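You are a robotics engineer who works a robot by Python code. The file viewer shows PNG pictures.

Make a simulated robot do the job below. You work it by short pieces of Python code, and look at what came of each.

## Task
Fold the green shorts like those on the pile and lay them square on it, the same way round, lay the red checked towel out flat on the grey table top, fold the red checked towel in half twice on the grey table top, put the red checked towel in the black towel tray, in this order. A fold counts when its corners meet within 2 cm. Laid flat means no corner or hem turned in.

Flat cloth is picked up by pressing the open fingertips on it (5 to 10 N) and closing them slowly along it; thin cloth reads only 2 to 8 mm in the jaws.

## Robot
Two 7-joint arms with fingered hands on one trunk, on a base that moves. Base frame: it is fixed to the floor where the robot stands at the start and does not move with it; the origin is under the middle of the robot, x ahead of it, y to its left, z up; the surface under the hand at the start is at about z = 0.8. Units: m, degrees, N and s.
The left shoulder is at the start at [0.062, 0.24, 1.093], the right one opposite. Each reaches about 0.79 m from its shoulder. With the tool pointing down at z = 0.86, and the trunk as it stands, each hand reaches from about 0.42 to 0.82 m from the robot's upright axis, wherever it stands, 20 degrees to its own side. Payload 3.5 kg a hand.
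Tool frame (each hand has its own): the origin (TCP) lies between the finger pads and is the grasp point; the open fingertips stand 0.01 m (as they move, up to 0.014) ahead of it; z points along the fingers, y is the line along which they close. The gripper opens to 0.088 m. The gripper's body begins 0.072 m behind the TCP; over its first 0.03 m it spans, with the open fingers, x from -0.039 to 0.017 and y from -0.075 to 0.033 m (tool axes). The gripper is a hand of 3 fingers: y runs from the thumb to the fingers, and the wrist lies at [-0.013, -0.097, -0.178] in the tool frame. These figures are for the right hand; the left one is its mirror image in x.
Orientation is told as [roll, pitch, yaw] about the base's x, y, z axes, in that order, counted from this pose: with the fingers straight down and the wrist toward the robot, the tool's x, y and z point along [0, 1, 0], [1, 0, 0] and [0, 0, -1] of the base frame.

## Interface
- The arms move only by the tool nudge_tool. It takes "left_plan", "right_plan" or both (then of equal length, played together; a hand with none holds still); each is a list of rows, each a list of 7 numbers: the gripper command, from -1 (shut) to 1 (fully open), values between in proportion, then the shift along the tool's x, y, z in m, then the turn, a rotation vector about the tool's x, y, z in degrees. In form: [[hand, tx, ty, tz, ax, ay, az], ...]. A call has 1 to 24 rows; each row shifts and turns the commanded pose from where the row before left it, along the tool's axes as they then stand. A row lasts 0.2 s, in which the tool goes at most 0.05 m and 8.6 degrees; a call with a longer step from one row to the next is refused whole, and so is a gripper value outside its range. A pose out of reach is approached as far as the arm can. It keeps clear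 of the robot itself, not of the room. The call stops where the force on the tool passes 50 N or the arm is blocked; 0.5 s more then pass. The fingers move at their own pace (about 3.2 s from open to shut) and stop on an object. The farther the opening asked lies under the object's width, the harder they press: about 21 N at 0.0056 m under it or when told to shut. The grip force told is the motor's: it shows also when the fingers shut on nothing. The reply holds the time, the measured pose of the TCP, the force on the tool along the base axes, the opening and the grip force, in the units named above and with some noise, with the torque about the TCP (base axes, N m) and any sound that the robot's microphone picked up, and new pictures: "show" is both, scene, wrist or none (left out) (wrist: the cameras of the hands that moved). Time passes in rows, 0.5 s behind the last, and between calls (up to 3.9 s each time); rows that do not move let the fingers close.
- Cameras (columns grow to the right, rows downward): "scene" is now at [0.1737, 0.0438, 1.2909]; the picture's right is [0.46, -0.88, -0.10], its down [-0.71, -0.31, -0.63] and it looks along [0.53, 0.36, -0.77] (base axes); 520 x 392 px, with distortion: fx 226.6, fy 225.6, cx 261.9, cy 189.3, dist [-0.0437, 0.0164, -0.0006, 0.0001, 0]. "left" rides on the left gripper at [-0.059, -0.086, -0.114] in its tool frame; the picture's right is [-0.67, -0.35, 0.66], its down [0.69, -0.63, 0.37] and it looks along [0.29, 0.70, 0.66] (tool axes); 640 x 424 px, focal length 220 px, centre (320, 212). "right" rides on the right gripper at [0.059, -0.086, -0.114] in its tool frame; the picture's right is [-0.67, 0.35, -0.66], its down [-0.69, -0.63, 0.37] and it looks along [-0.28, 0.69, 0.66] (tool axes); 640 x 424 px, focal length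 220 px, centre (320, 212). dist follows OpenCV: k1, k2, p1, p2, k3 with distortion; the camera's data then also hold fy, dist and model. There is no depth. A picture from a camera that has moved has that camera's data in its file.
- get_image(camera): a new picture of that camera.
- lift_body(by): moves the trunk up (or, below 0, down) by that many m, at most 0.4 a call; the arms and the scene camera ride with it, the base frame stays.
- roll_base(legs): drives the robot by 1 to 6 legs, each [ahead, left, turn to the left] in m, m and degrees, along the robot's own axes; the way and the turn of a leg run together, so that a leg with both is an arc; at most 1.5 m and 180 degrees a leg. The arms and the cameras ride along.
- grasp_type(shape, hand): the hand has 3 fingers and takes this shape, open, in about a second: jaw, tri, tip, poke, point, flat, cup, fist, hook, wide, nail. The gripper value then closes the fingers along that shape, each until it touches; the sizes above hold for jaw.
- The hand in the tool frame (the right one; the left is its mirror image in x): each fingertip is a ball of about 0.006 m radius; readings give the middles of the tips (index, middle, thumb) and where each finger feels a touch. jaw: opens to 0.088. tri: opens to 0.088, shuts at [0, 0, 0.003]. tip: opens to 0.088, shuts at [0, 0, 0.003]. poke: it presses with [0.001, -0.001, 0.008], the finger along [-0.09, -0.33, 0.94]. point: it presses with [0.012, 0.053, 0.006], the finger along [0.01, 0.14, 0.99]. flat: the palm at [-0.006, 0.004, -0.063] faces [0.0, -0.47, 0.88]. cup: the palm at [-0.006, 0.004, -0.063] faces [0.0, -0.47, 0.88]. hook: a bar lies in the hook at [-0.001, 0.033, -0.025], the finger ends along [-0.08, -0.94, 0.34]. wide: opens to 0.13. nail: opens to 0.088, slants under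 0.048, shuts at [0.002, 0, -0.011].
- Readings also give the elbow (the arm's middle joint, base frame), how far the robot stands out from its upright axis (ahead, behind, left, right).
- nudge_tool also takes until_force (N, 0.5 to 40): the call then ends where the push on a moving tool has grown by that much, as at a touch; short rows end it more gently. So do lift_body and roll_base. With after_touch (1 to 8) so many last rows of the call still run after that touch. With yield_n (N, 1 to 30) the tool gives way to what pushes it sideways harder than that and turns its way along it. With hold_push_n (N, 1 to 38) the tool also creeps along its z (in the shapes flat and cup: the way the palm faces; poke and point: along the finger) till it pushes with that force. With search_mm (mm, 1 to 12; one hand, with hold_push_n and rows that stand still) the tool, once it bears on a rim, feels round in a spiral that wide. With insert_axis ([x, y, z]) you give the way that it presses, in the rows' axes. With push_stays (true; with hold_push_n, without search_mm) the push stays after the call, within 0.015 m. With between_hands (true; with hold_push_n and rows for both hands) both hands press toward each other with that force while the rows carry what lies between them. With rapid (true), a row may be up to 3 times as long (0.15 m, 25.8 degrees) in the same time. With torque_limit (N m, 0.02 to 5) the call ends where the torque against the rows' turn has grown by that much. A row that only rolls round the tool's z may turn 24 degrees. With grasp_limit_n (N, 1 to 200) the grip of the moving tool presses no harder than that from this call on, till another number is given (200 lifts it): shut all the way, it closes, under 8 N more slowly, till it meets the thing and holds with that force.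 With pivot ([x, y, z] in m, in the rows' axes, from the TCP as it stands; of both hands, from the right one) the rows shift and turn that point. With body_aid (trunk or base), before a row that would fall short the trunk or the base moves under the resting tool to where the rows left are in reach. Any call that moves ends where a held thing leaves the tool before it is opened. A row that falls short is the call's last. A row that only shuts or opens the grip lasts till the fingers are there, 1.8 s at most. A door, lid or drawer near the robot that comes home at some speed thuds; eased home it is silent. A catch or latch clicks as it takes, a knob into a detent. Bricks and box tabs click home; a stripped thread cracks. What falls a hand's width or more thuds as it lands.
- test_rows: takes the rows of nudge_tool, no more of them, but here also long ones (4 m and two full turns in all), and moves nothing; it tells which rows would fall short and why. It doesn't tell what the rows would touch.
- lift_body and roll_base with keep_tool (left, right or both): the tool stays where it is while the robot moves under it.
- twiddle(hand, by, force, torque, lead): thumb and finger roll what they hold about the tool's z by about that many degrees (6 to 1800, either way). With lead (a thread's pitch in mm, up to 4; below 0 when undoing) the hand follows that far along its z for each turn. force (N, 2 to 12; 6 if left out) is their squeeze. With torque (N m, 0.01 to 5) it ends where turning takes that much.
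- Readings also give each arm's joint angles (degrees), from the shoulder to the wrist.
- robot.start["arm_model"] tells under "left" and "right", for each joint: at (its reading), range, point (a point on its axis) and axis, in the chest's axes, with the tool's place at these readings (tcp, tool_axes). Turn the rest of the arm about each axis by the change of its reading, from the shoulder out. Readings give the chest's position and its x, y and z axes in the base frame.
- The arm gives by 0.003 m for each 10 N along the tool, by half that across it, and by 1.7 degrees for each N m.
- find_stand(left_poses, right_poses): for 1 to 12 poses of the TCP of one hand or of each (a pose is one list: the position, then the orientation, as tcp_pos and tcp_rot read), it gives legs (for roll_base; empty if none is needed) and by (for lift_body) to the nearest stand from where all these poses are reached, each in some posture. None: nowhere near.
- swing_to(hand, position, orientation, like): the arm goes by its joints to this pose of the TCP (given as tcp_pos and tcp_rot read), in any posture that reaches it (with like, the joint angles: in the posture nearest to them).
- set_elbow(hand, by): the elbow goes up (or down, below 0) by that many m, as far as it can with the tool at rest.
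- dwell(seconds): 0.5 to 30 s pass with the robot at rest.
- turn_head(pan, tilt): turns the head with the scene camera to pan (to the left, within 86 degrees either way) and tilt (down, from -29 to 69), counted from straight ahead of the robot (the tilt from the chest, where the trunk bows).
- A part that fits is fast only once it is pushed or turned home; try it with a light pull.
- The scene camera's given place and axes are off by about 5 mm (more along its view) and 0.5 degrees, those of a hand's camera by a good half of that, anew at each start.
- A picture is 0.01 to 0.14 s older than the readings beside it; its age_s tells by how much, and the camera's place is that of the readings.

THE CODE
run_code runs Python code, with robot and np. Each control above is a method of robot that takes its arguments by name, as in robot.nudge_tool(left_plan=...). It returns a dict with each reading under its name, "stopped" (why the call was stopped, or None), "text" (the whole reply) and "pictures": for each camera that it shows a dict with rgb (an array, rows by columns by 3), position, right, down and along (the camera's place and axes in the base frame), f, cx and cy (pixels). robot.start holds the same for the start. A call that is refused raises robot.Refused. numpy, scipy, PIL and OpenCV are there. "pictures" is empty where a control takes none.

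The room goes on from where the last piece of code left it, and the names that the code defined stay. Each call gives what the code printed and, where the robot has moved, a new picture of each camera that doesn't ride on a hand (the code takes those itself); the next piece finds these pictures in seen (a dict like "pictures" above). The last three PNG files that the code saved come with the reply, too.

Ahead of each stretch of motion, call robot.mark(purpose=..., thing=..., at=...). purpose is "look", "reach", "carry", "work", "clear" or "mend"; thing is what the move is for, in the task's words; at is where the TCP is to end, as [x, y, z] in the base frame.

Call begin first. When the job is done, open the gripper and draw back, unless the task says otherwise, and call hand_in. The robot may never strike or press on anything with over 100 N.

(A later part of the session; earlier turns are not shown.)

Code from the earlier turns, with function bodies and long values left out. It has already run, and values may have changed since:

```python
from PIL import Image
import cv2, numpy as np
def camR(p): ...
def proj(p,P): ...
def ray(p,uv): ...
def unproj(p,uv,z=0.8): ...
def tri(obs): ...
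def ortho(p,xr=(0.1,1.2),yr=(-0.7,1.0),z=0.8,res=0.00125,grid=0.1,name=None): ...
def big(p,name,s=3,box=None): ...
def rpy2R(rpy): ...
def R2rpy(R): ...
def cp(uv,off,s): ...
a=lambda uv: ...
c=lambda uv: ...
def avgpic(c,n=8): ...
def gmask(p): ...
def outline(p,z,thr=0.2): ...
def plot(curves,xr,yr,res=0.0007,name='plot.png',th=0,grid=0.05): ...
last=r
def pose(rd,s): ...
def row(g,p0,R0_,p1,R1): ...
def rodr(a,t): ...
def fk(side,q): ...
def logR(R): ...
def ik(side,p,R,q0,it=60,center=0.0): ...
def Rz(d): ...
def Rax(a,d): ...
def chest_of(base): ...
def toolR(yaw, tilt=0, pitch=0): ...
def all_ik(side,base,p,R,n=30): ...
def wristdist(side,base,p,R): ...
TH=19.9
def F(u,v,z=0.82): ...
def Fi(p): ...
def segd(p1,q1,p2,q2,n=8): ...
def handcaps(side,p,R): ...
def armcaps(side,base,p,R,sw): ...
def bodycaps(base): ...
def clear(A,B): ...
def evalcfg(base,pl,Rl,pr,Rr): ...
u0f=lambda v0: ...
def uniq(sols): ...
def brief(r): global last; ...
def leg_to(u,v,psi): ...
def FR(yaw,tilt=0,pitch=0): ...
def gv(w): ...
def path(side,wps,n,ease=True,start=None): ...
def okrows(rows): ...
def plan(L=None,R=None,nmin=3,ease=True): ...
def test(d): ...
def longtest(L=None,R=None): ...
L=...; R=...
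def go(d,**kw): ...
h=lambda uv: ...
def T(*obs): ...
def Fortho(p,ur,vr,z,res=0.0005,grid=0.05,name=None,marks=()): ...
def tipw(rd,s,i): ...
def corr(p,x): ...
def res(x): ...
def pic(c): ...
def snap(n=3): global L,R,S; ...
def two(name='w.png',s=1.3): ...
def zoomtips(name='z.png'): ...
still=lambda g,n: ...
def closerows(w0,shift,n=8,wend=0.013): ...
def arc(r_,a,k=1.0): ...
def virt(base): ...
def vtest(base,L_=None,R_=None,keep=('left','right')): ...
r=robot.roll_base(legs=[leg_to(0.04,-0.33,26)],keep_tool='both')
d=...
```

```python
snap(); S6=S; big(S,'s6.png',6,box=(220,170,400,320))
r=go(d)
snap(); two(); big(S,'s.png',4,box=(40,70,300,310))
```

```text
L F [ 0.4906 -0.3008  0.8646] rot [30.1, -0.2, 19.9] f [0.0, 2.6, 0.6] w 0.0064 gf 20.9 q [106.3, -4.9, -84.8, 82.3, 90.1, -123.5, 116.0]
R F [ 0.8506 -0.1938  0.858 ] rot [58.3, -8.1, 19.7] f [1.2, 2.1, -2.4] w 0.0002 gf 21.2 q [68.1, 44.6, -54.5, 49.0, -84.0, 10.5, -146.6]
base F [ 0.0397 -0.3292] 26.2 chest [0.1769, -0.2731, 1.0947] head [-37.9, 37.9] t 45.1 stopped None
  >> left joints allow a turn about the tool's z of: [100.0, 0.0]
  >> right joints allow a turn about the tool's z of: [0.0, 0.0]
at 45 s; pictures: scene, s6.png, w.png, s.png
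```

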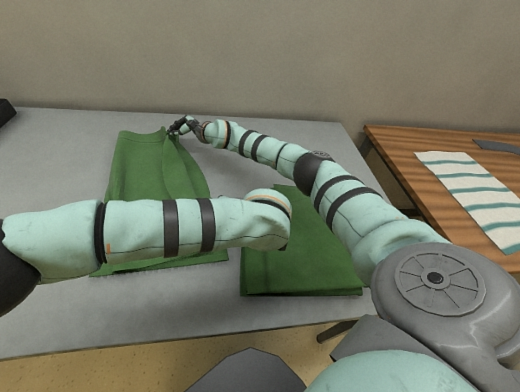

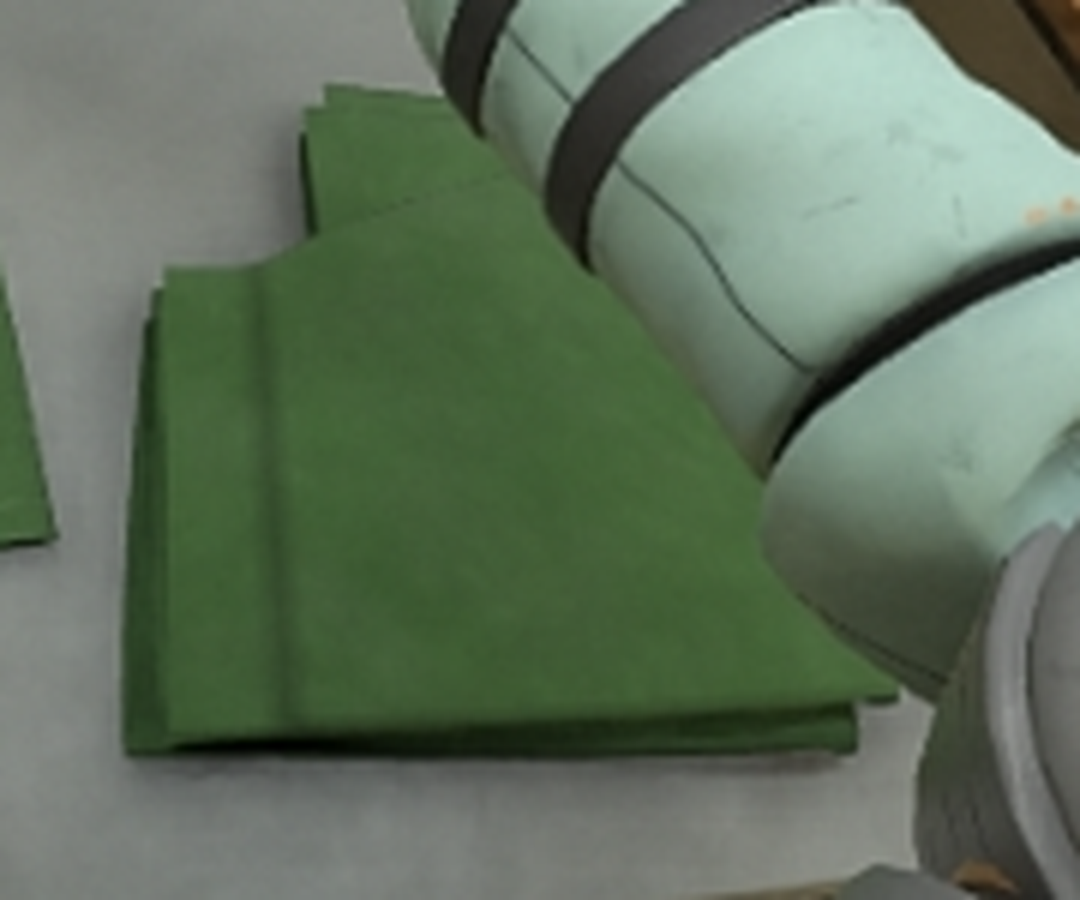

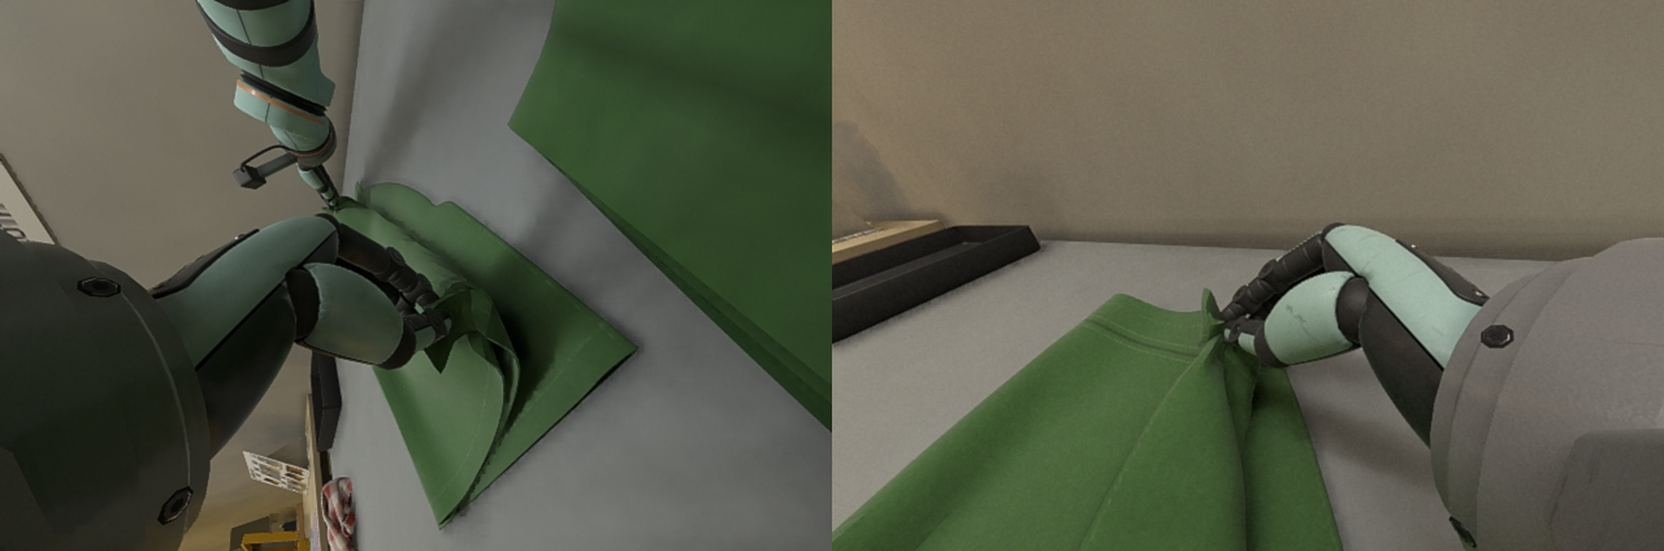

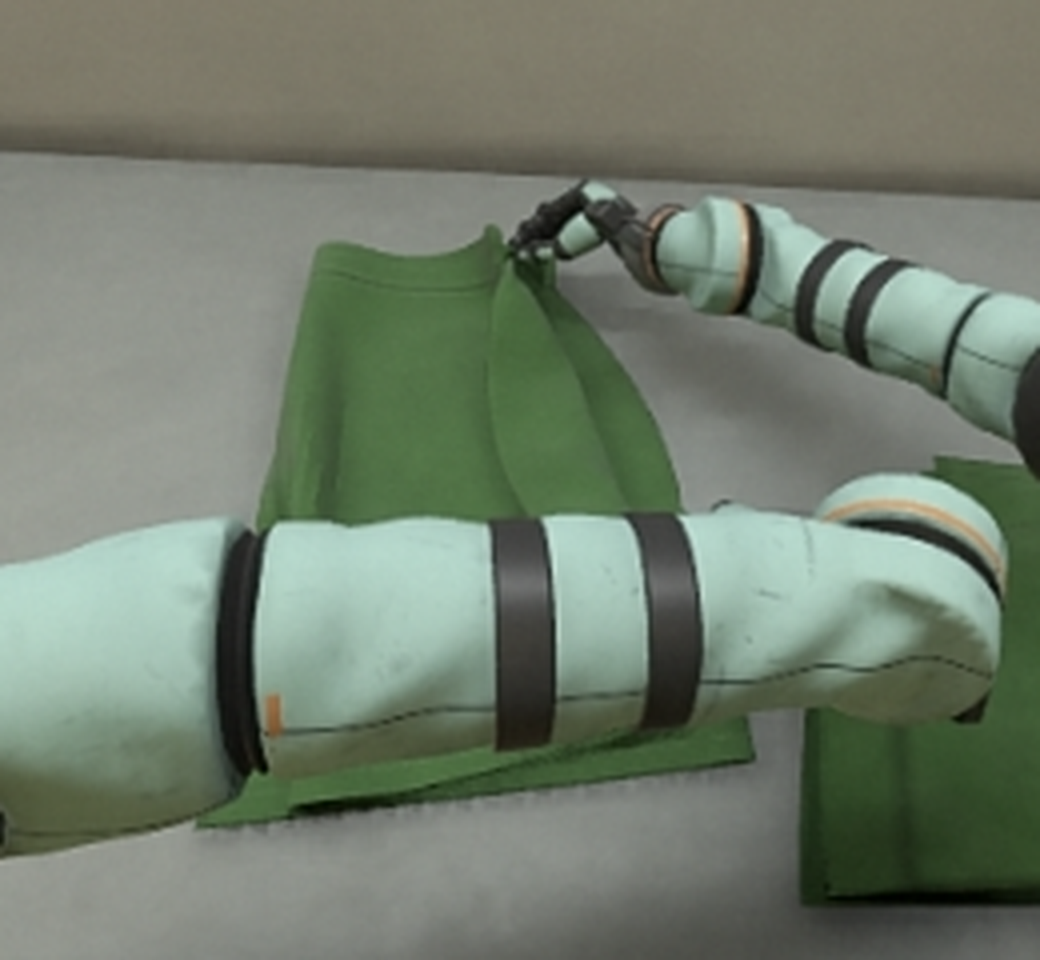

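```python
big(L,'l.png',4,box=(220,120,520,424)); big(R,'r.png',4,box=(60,190,420,424))
Fortho(S,(0.38,0.98),(-0.42,0.1),0.81,0.0006,0.05,'o.png');
```

```text
at 45 s; pictures: l.png, r.png, o.png
```

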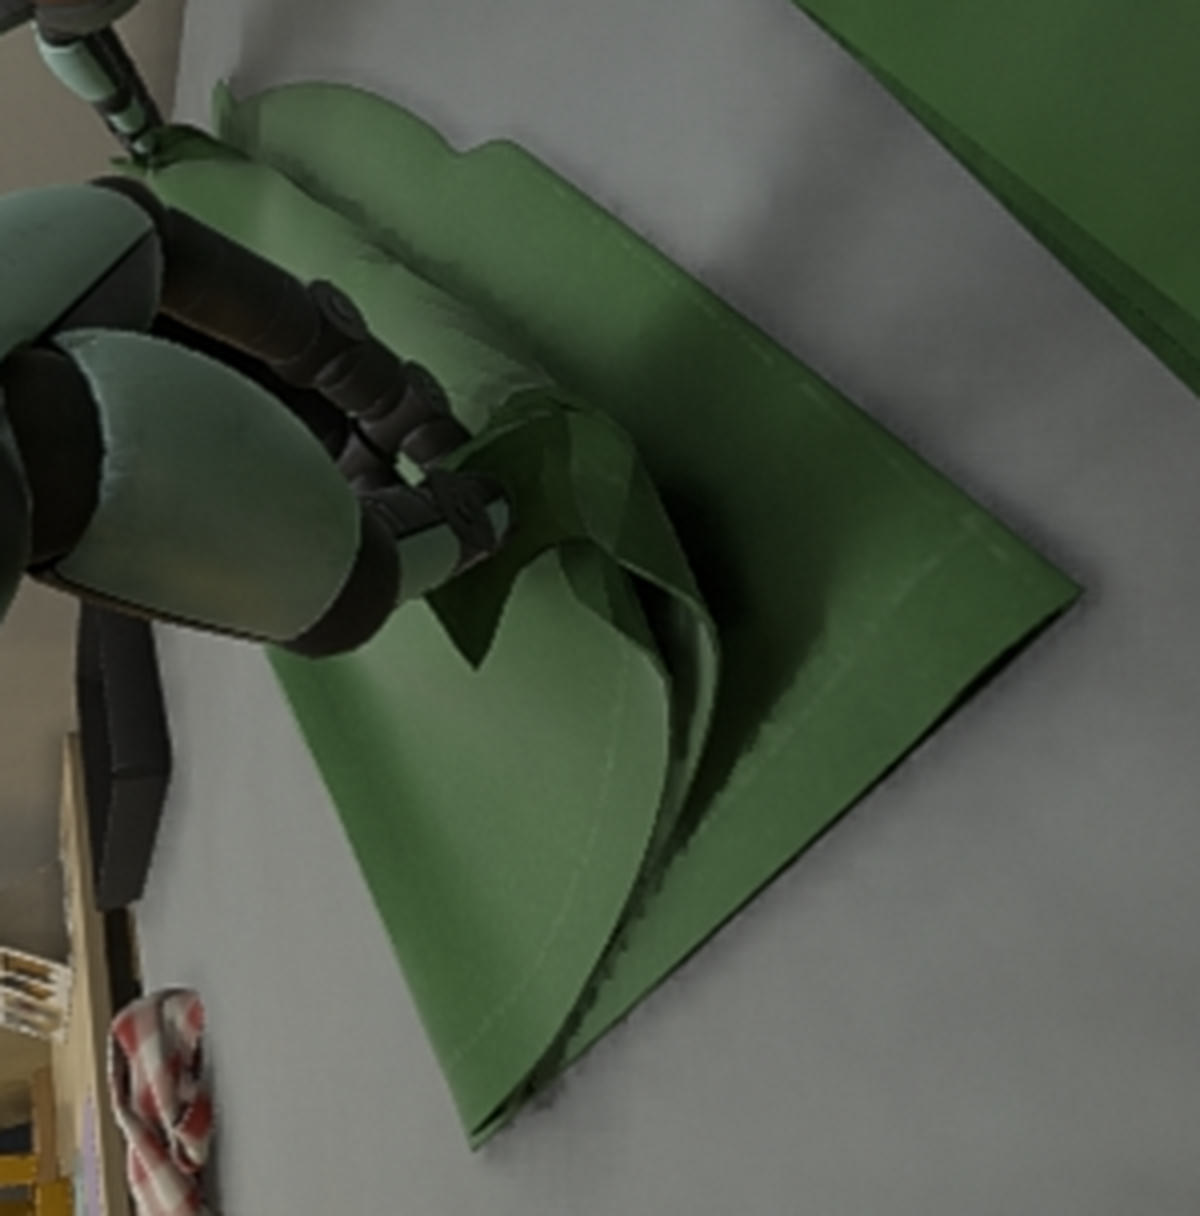

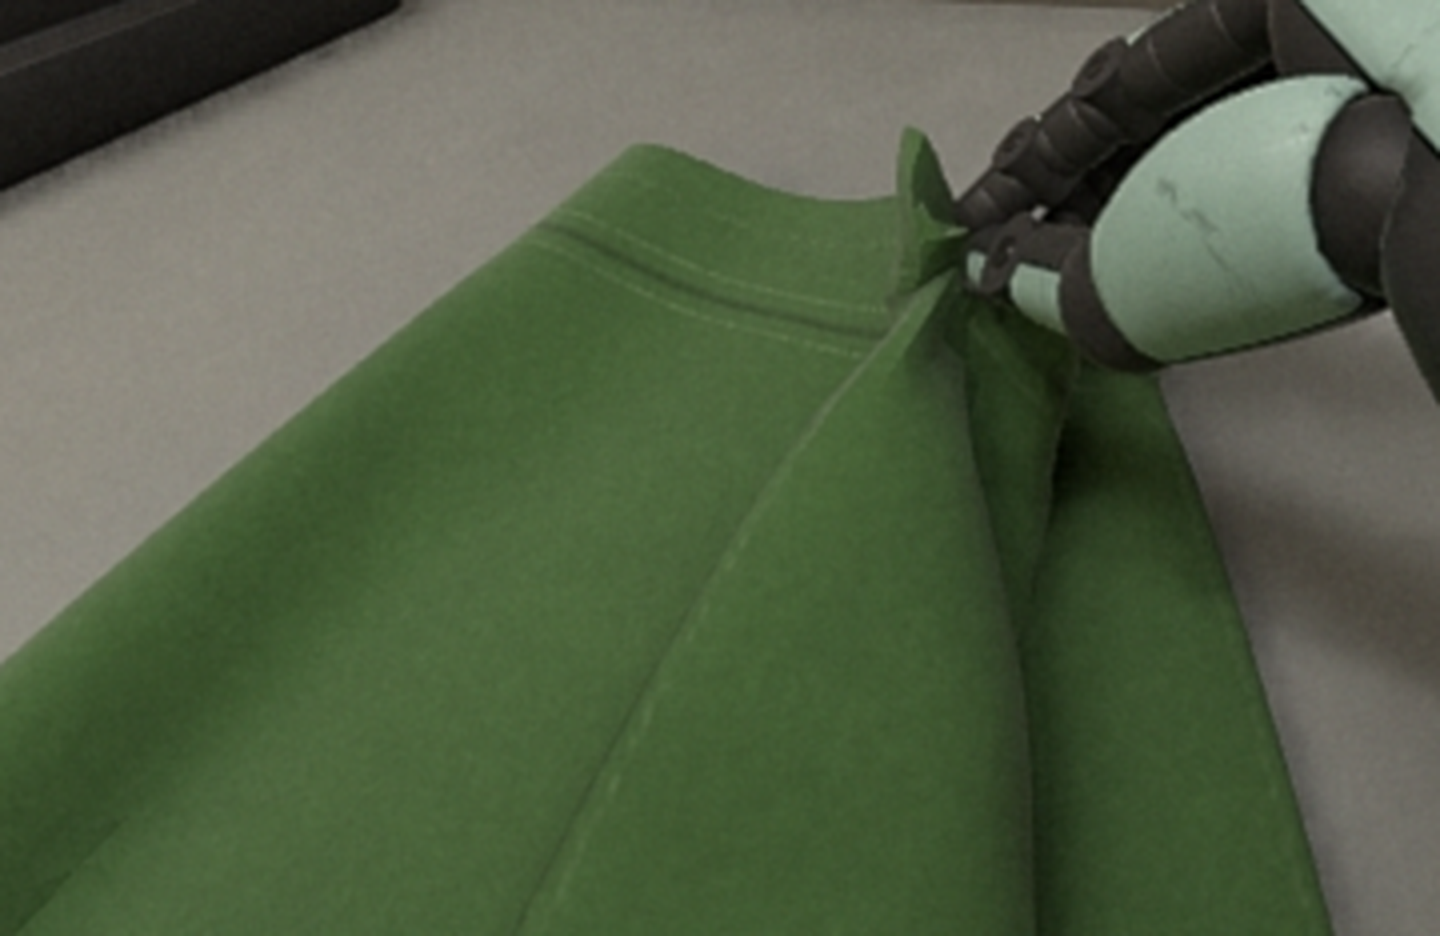

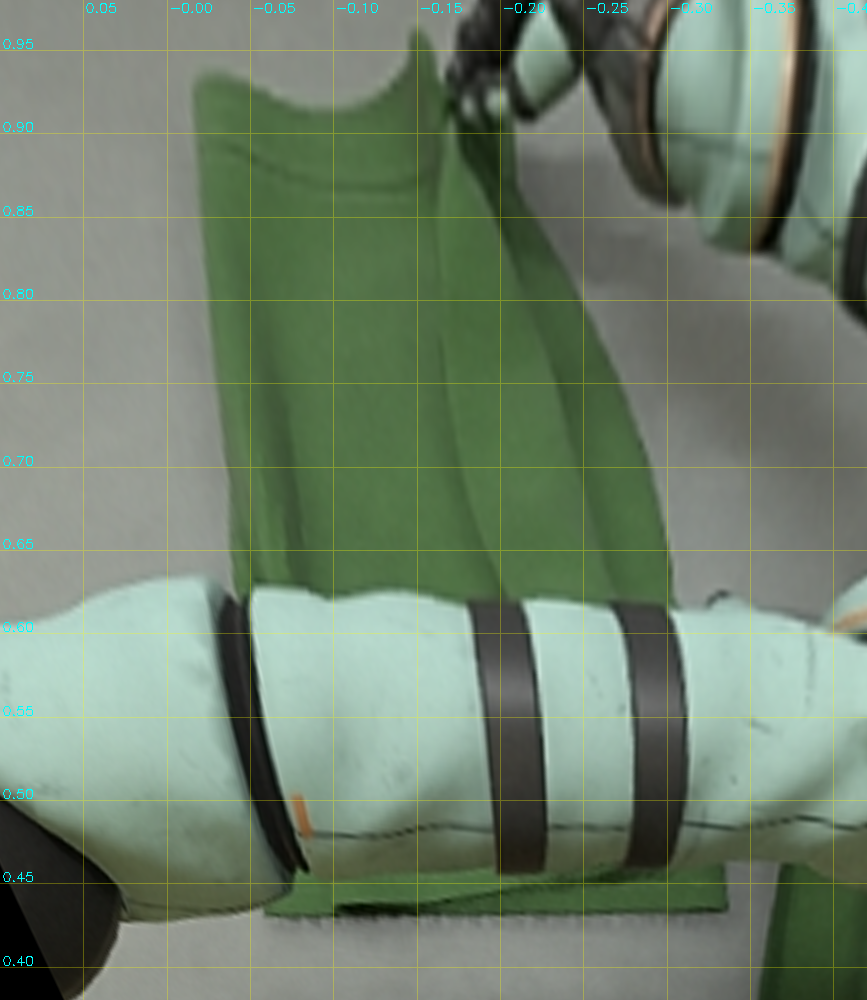

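```python
print('waist fold top',T((R,cp((640,145),(60,190),4)),(S,cp((327,242),(40,70),4))))
# silhouette planes of the centre fold seen from S and R
for nm,p,pts in (('S',S,[cp(u,(40,70),4) for u in ((314,262),(297,330),(283,400),(268,470),(258,520))]),('R',R,[cp(u,(60,190),4) for u in ((600,175),(500,255),(300,415),(100,580),(0,662))])):
    print(nm,Fi(p['position']))
    for z in (0.82,0.83,0.84): print(z,np.array([Fi(q)[:2] for q in unproj(p,pts,z)]).round(3).tolist())
```

```text
waist fold top (array([ 0.9065, -0.033 ,  0.8288]), [0.0005, 0.0005])
S [ 0.2172 -0.306   1.2954]
0.82 [[0.892, -0.023], [0.806, -0.029], [0.73, -0.037], [0.664, -0.043], [0.622, -0.047]]
0.83 [[0.878, -0.029], [0.794, -0.035], [0.719, -0.043], [0.655, -0.048], [0.613, -0.052]]
0.84 [[0.864, -0.035], [0.782, -0.041], [0.709, -0.048], [0.645, -0.054], [0.605, -0.058]]
R [ 0.7469 -0.2629  0.9573]
0.82 [[0.899, -0.018], [0.86, -0.019], [0.803, -0.021], [0.762, -0.024], [0.746, -0.025]]
0.83 [[0.888, -0.036], [0.852, -0.037], [0.799, -0.039], [0.761, -0.041], [0.746, -0.042]]
0.84 [[0.877, -0.053], [0.844, -0.055], [0.795, -0.056], [0.76, -0.059], [0.746, -0.06]]
at 45 s; pictures: none, as the robot has not moved
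```

```python
robot.mark(purpose="mend", thing="green shorts: lay the top leg again, 4.5 cm further left", at=F(0.49,-0.25,0.86).tolist())
d=plan(L=[(0.2,F(0.493,-0.19,0.985),FR(0,18),-1),(0.43,F(0.498,-0.03,1.042),FR(0,5),-1),(0.53,F(0.489,-0.04,1.008),FR(0,5),-1),(0.78,F(0.488,-0.15,0.925),FR(0,20),-1),(1,F(0.487,-0.248,0.862),FR(0,35),-1)],
       R=[(0.2,F(0.85,-0.16,0.90),FR(0,60,8),-1),(0.43,F(0.849,-0.122,0.938),FR(0,62,10),-1),(0.53,F(0.85,-0.125,0.93),FR(0,62,10),-1),(0.78,F(0.851,-0.16,0.89),FR(0,60,8),-1),(1,F(0.852,-0.19,0.856),FR(0,58,8),-1)],nmin=24,ease=False)
test(d)
```

```text
24 rows: ['every row is in reach']
at 45 s; pictures: scene
```

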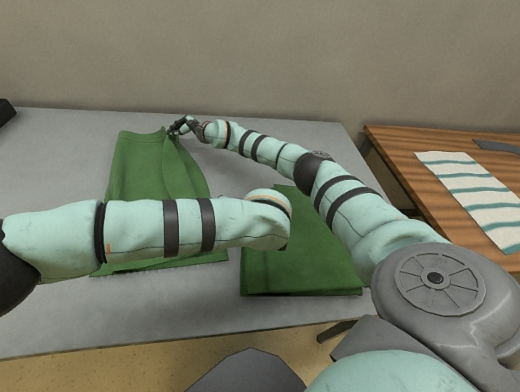

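```python
d=plan(L=[(0.48,F(0.493,-0.19,0.985),FR(0,18),-1),(1,F(0.498,-0.03,1.042),FR(0,5),-1)],
       R=[(0.48,F(0.85,-0.16,0.90),FR(0,60,8),-1),(1,F(0.849,-0.122,0.938),FR(0,62,10),-1)],nmin=14)
r=go(d); snap(2); big(S,'s1.png',4,box=(20,60,280,310))
d=plan(L=[(0.2,F(0.489,-0.04,1.008),FR(0,5),-1),(0.62,F(0.488,-0.15,0.925),FR(0,20),-1),(1,F(0.487,-0.246,0.862),FR(0,35),-1)],
       R=[(0.2,F(0.85,-0.125,0.93),FR(0,62,10),-1),(0.62,F(0.851,-0.16,0.89),FR(0,60,8),-1),(1,F(0.852,-0.19,0.856),FR(0,58,8),-1)],nmin=18)
r=go(d); snap(); two(); Fortho(S,(0.38,0.98),(-0.42,0.1),0.81,0.0006,0.05,'o.png');
```

```text
L F [ 0.4985 -0.0296  1.0415] rot [5.1, 0.5, 19.8] f [-1.0, 3.1, -1.4] w 0.0064 gf 21.1 q [95.8, 51.7, -53.4, 106.4, 101.5, -103.5, 78.0]
R F [ 0.8478 -0.1206  0.9375] rot [61.7, -10.2, 20.3] f [1.8, 0.9, -2.4] w 0.0002 gf 21.3 q [80.5, 41.9, -64.5, 47.3, -102.5, 9.0, -117.2]
base F [ 0.0397 -0.3292] 26.2 chest [0.1762, -0.2714, 1.0944] head [-37.9, 37.9] t 48.9 stopped None
  >> left joints allow a turn about the tool's z of: [100.0, -100.0]
  >> right joints allow a turn about the tool's z of: [50.0, 0.0]
L F [ 0.4881 -0.2472  0.8628] rot [35.0, -0.1, 20.1] f [-1.6, 1.9, -0.3] w 0.0062 gf 21.0 q [104.8, 2.1, -87.1, 89.9, 91.4, -128.2, 117.5]
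R F [ 0.8516 -0.1902  0.8556] rot [57.9, -7.6, 19.7] f [-0.1, 2.0, -1.2] w 0.0002 gf 21.7 q [69.0, 44.1, -55.4, 48.0, -83.9, 10.9, -146.3]
base F [ 0.0397 -0.3292] 26.2 chest [0.1771, -0.2727, 1.0937] head [-37.9, 37.9] t 54.1 stopped None
  >> left joints allow a turn about the tool's z of: [120.0, -10.0]
  >> right joints allow a turn about the tool's z of: [0.0, 0.0]
at 54 s; pictures: scene, s1.png, w.png, o.png
```

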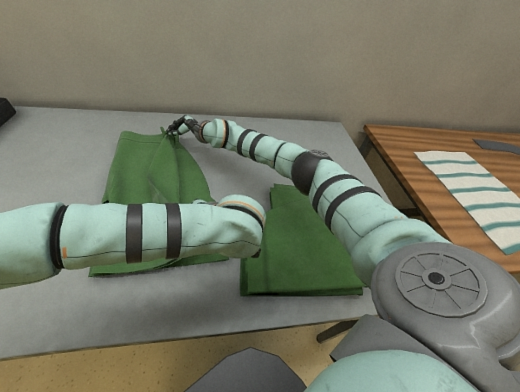

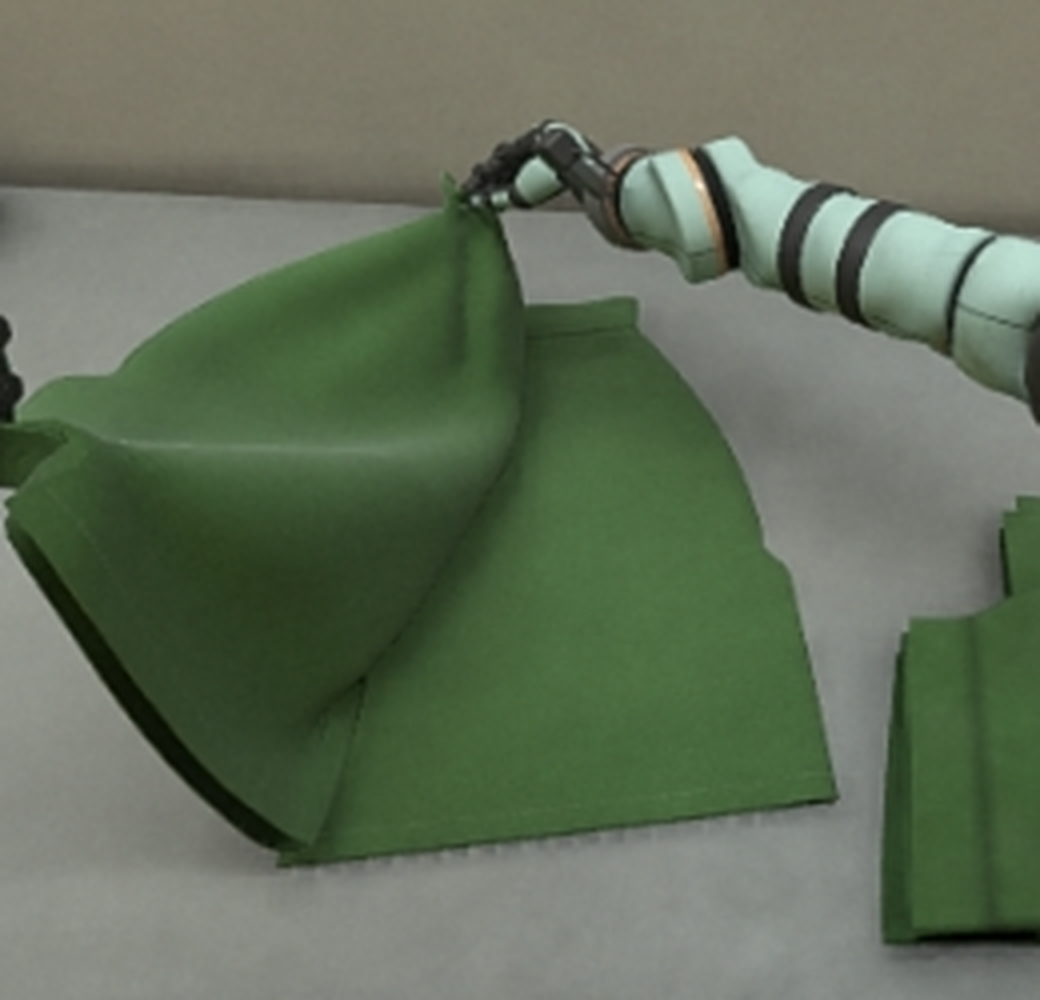

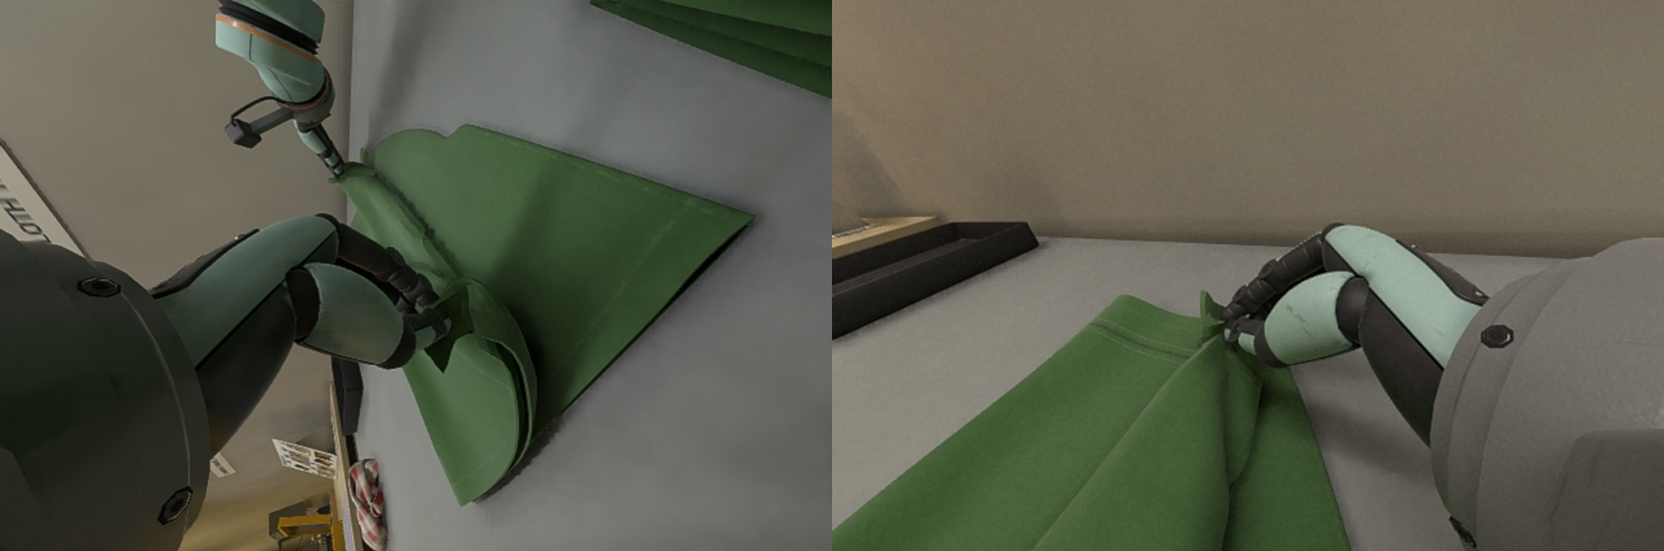

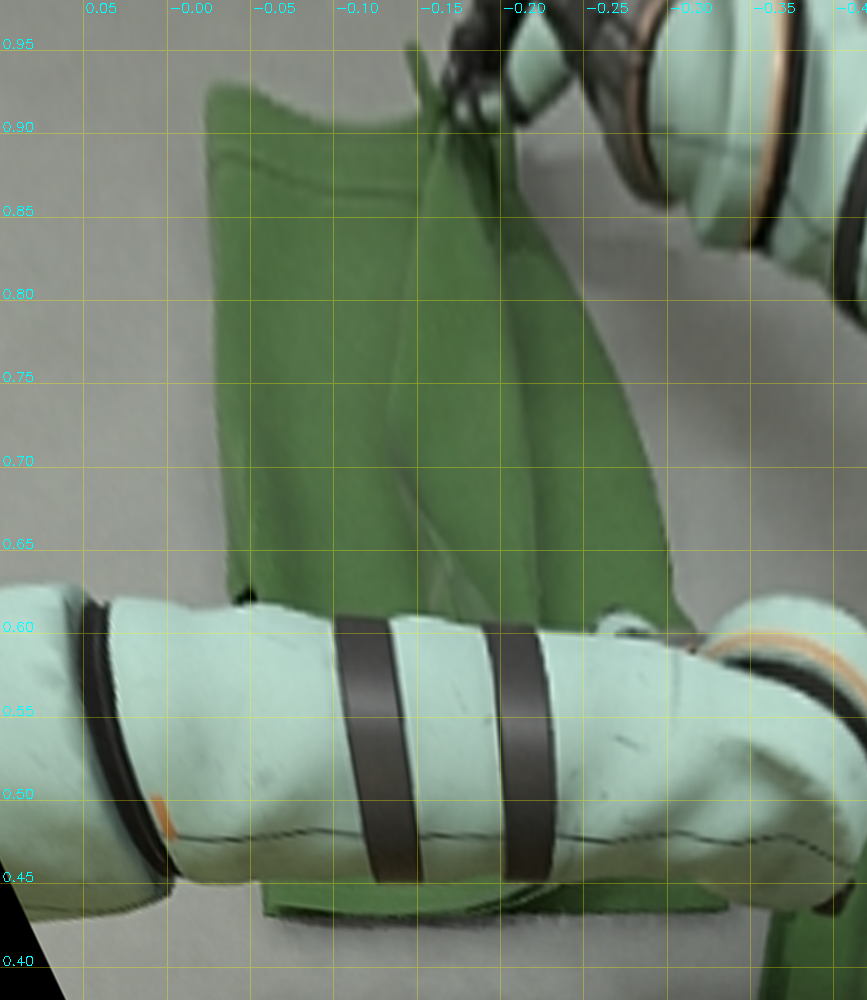

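```python
robot.mark(purpose="clear", thing="green shorts", at=F(0.49,-0.26,0.97).tolist())
g=gv(0.046)
d=plan(L=[(0.5,F(0.487,-0.285,0.905),FR(0,25),g),(1,F(0.49,-0.25,0.98),FR(0,5),g)],R=[(0.5,F(0.845,-0.235,0.885),FR(0,50,5),g),(1,F(0.80,-0.27,0.96),FR(0,25),g)],nmin=10)
d={k:still(g,1)+v for k,v in d.items()}
test(d); r=go(d); snap(); two(); Fortho(S,(0.38,0.98),(-0.42,0.1),0.81,0.0006,0.05,'o.png');
```

```text
11 rows: ['every row is in reach']
L F [ 0.4894 -0.2494  0.9793] rot [4.9, 0.0, 20.0] f [-2.9, 1.7, -3.1] w 0.0456 gf 0.0 q [102.3, 19.1, -63.7, 103.7, 94.0, -116.3, 111.9]
R F [ 0.8002 -0.2694  0.9599] rot [25.4, -0.1, 19.8] f [0.1, -1.3, -1.7] w 0.0462 gf 0.0 q [96.9, 68.6, -84.9, 78.9, -118.9, 52.3, -116.1]
base F [ 0.0397 -0.3292] 26.2 chest [0.1768, -0.2729, 1.0946] head [-37.9, 37.9] t 58.3 stopped None
  >> left joints allow a turn about the tool's z of: [130.0, -50.0]
  >> right joints allow a turn about the tool's z of: [70.0, -30.0]
at 58 s; pictures: scene, w.png, o.png
```

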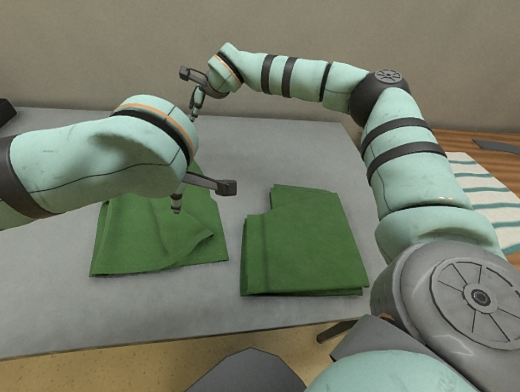

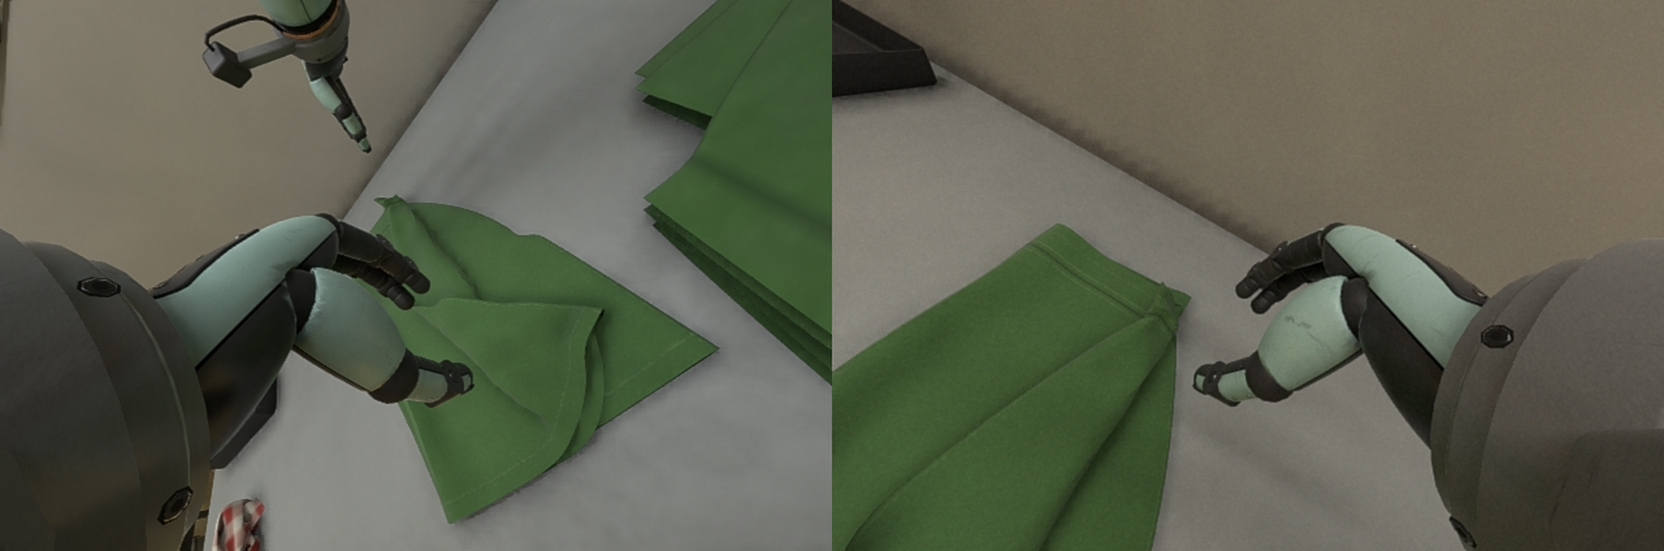

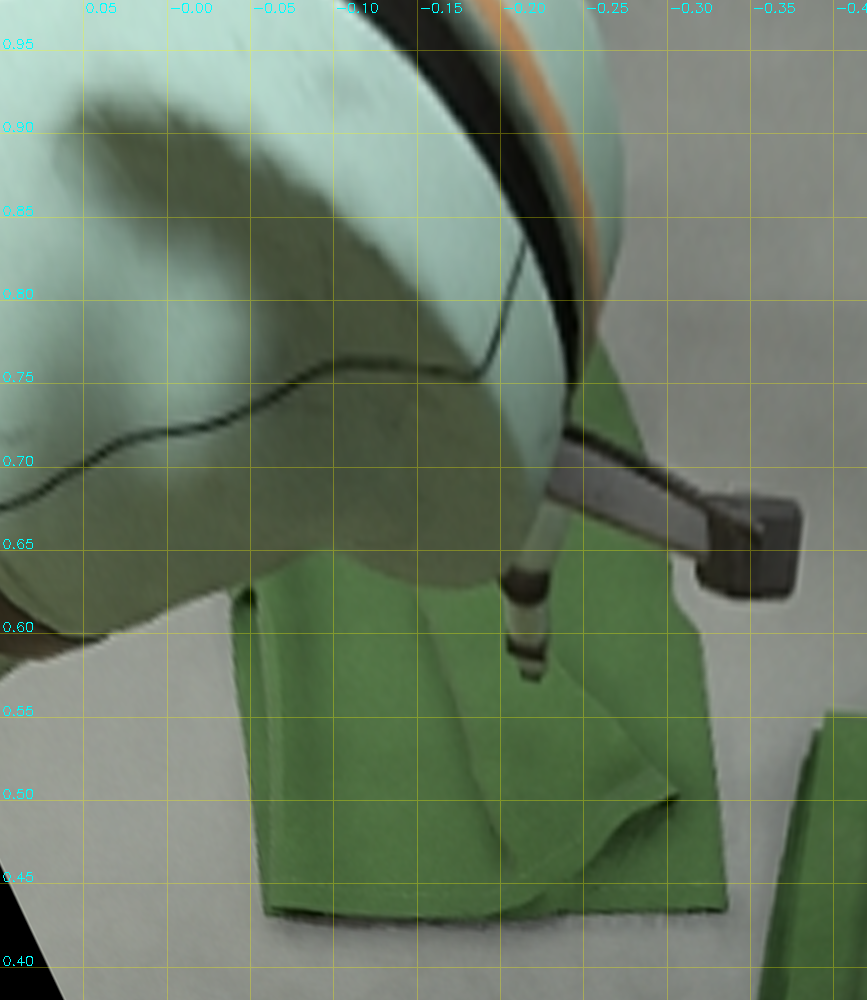

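```python
snap(6)
def enh(p,name,s,box):
    im=p['rgb'][box[1]:box[3],box[0]:box[2]].astype(float); g=im[...,1]
    lo,hi=np.percentile(g,1),np.percentile(g,70)
    im=np.clip((im-lo*0.6)/(hi*1.25-lo*0.6),0,1)*255
    Image.fromarray(im.astype(np.uint8)).resize((int(im.shape[1]*s),int(im.shape[0]*s)),Image.BICUBIC).save(name)
enh(L,'l.png',4,(260,130,580,424)); enh(R,'r.png',4,(0,150,320,424))
A=Fortho(R,(0.60,0.96),(-0.38,0.02),0.815,0.0005,0.05); B=Fortho(L,(0.40,0.76),(-0.38,0.02),0.815,0.0005,0.05)
Image.fromarray(np.clip(np.hstack([A,B])*1.6,0,255).astype(np.uint8)).save('o.png')
```

```text
at 58 s; pictures: l.png, r.png, o.png
```

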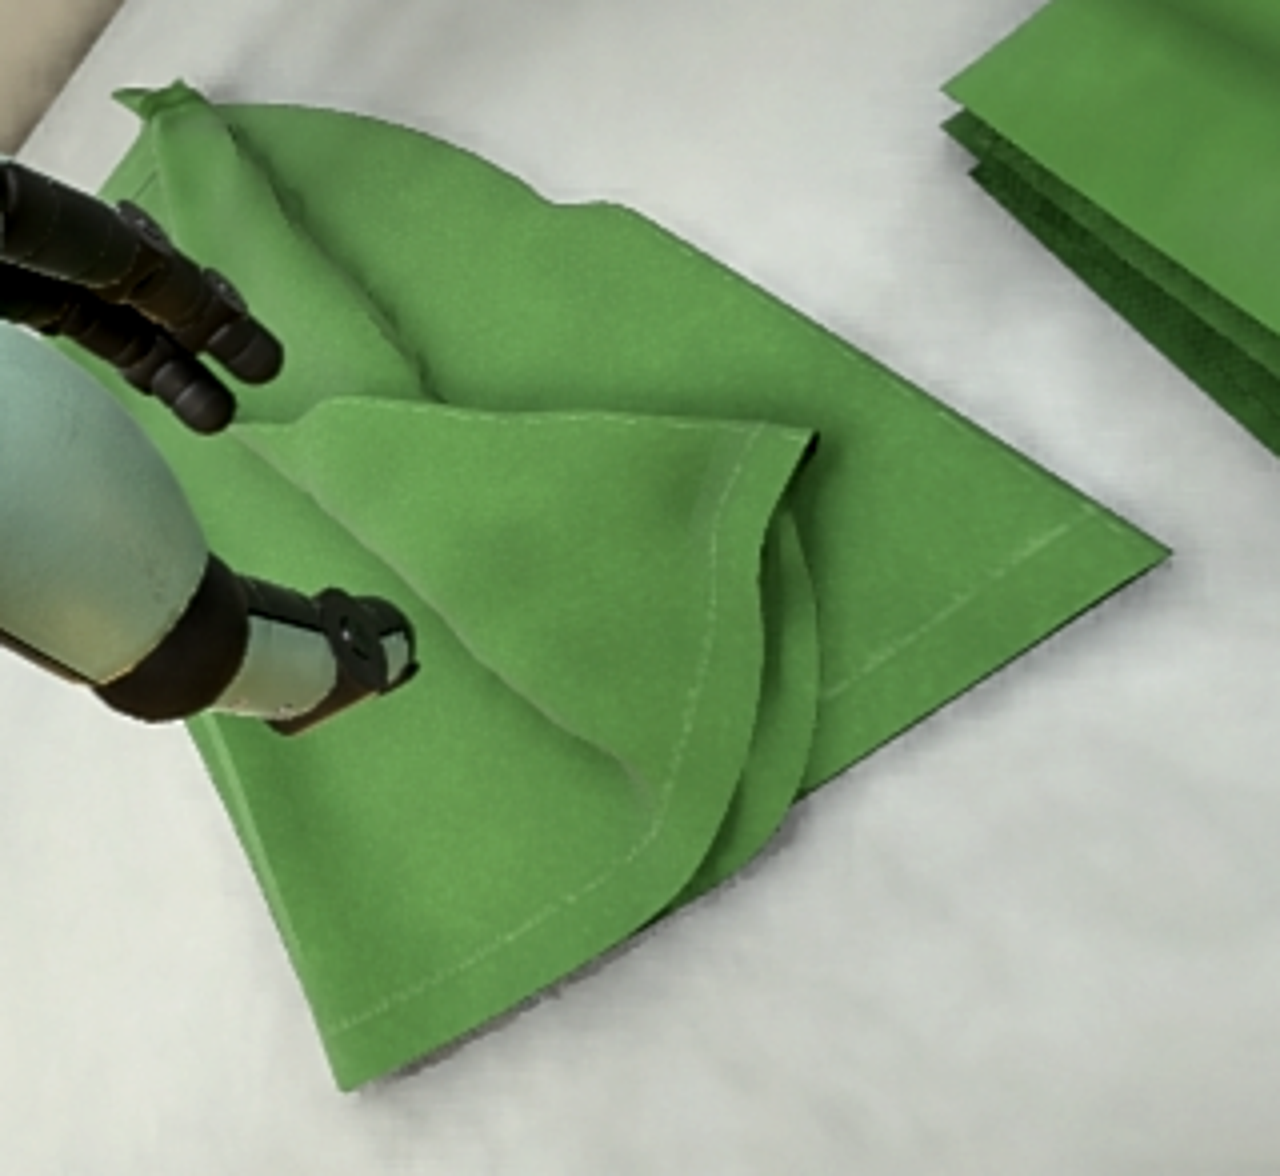

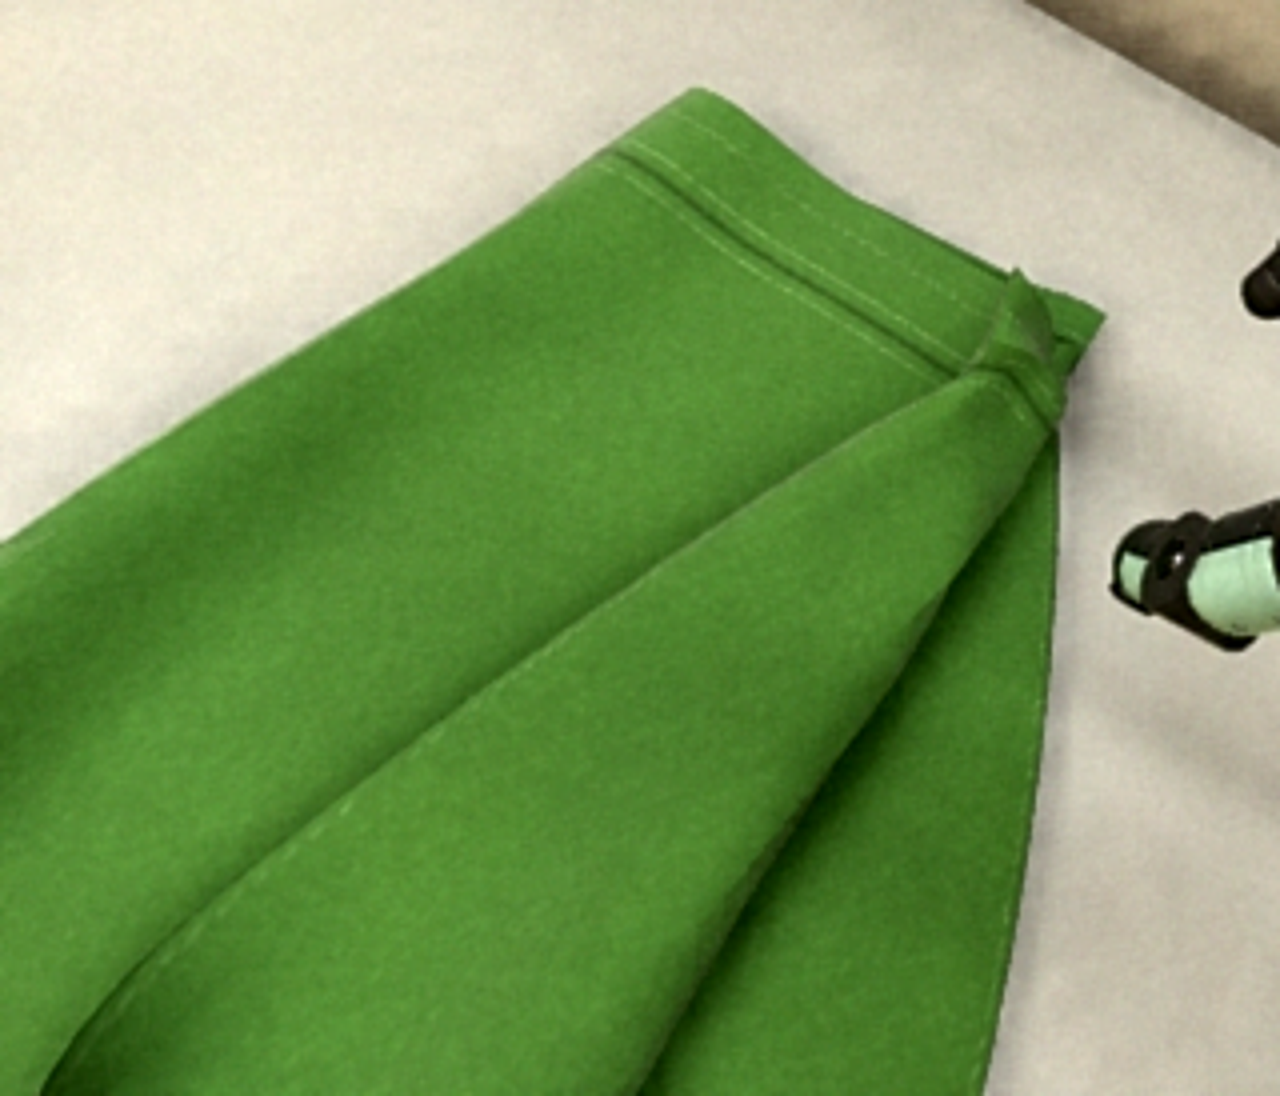

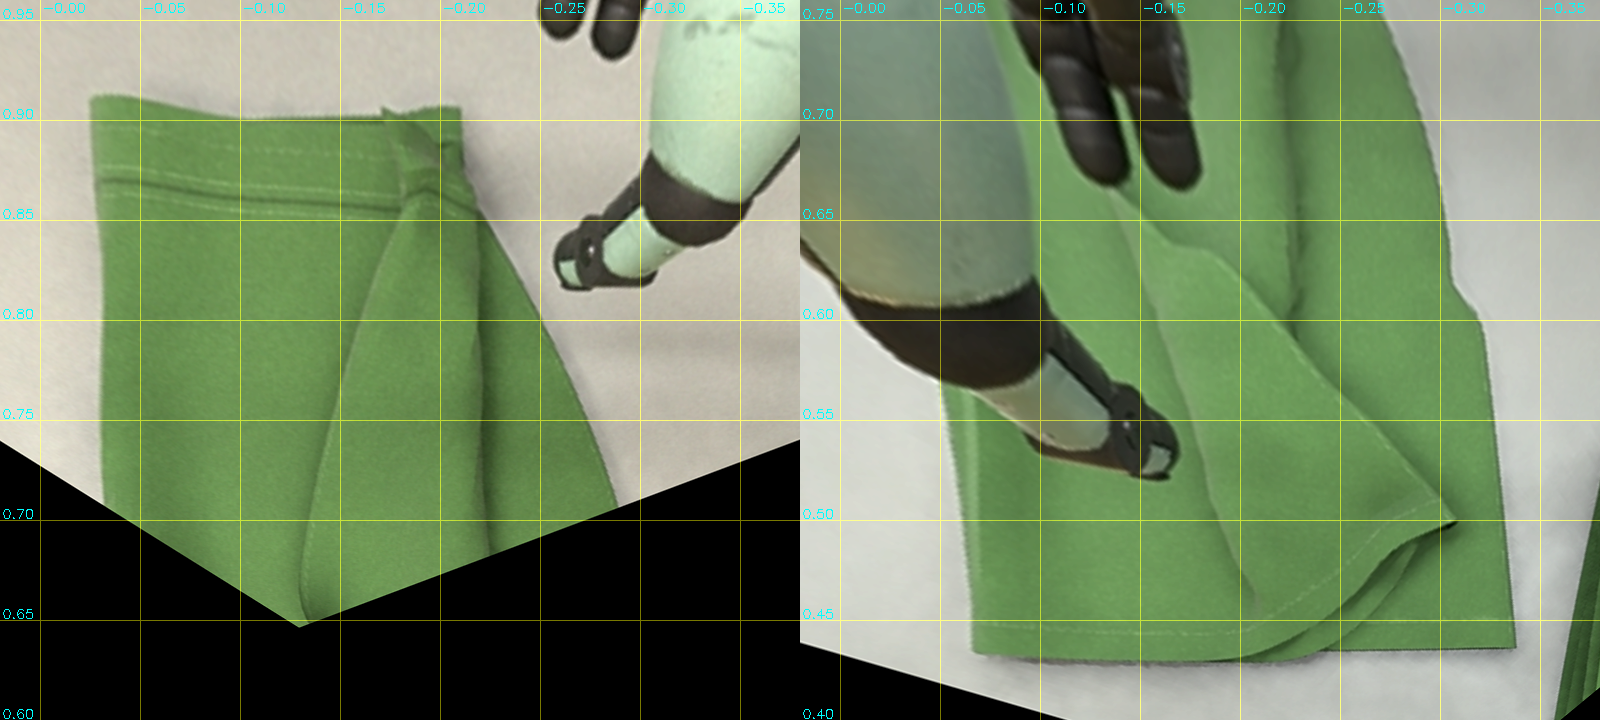

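```python
robot.mark(purpose="mend", thing="green shorts: take the top hem corner to pull the pleat out", at=F(0.508,-0.277,0.818).tolist())
g=gv(0.064)
d=plan(L=[(0.65,F(0.508,-0.277,0.86),FR(0),g),(1,F(0.508,-0.277,0.8185),FR(0),g)],nmin=10)
test(d); r=go(d); snap(); enh(L,'l.png',4,(240,150,500,400))
```

```text
10 rows: ['every row is in reach']
L F [ 0.5077 -0.2769  0.8191] rot [-0.1, -0.1, 19.6] f [-2.0, 1.6, -0.6] w 0.064 gf 0.0 q [83.1, 10.7, -73.4, 94.6, 63.8, -97.2, 103.4]
R F [ 0.8001 -0.2692  0.96  ] rot [25.4, -0.1, 19.8] f [0.4, -1.3, -1.6] w 0.0462 gf 0.2 q [96.8, 68.5, -84.9, 78.8, -118.9, 52.2, -116.1]
base F [ 0.0397 -0.3292] 26.2 chest [0.1766, -0.2731, 1.0952] head [-37.9, 37.9] t 60.8 stopped None
  >> left joints allow a turn about the tool's z of: [130.0, -50.0]
at 61 s; pictures: scene, l.png
```

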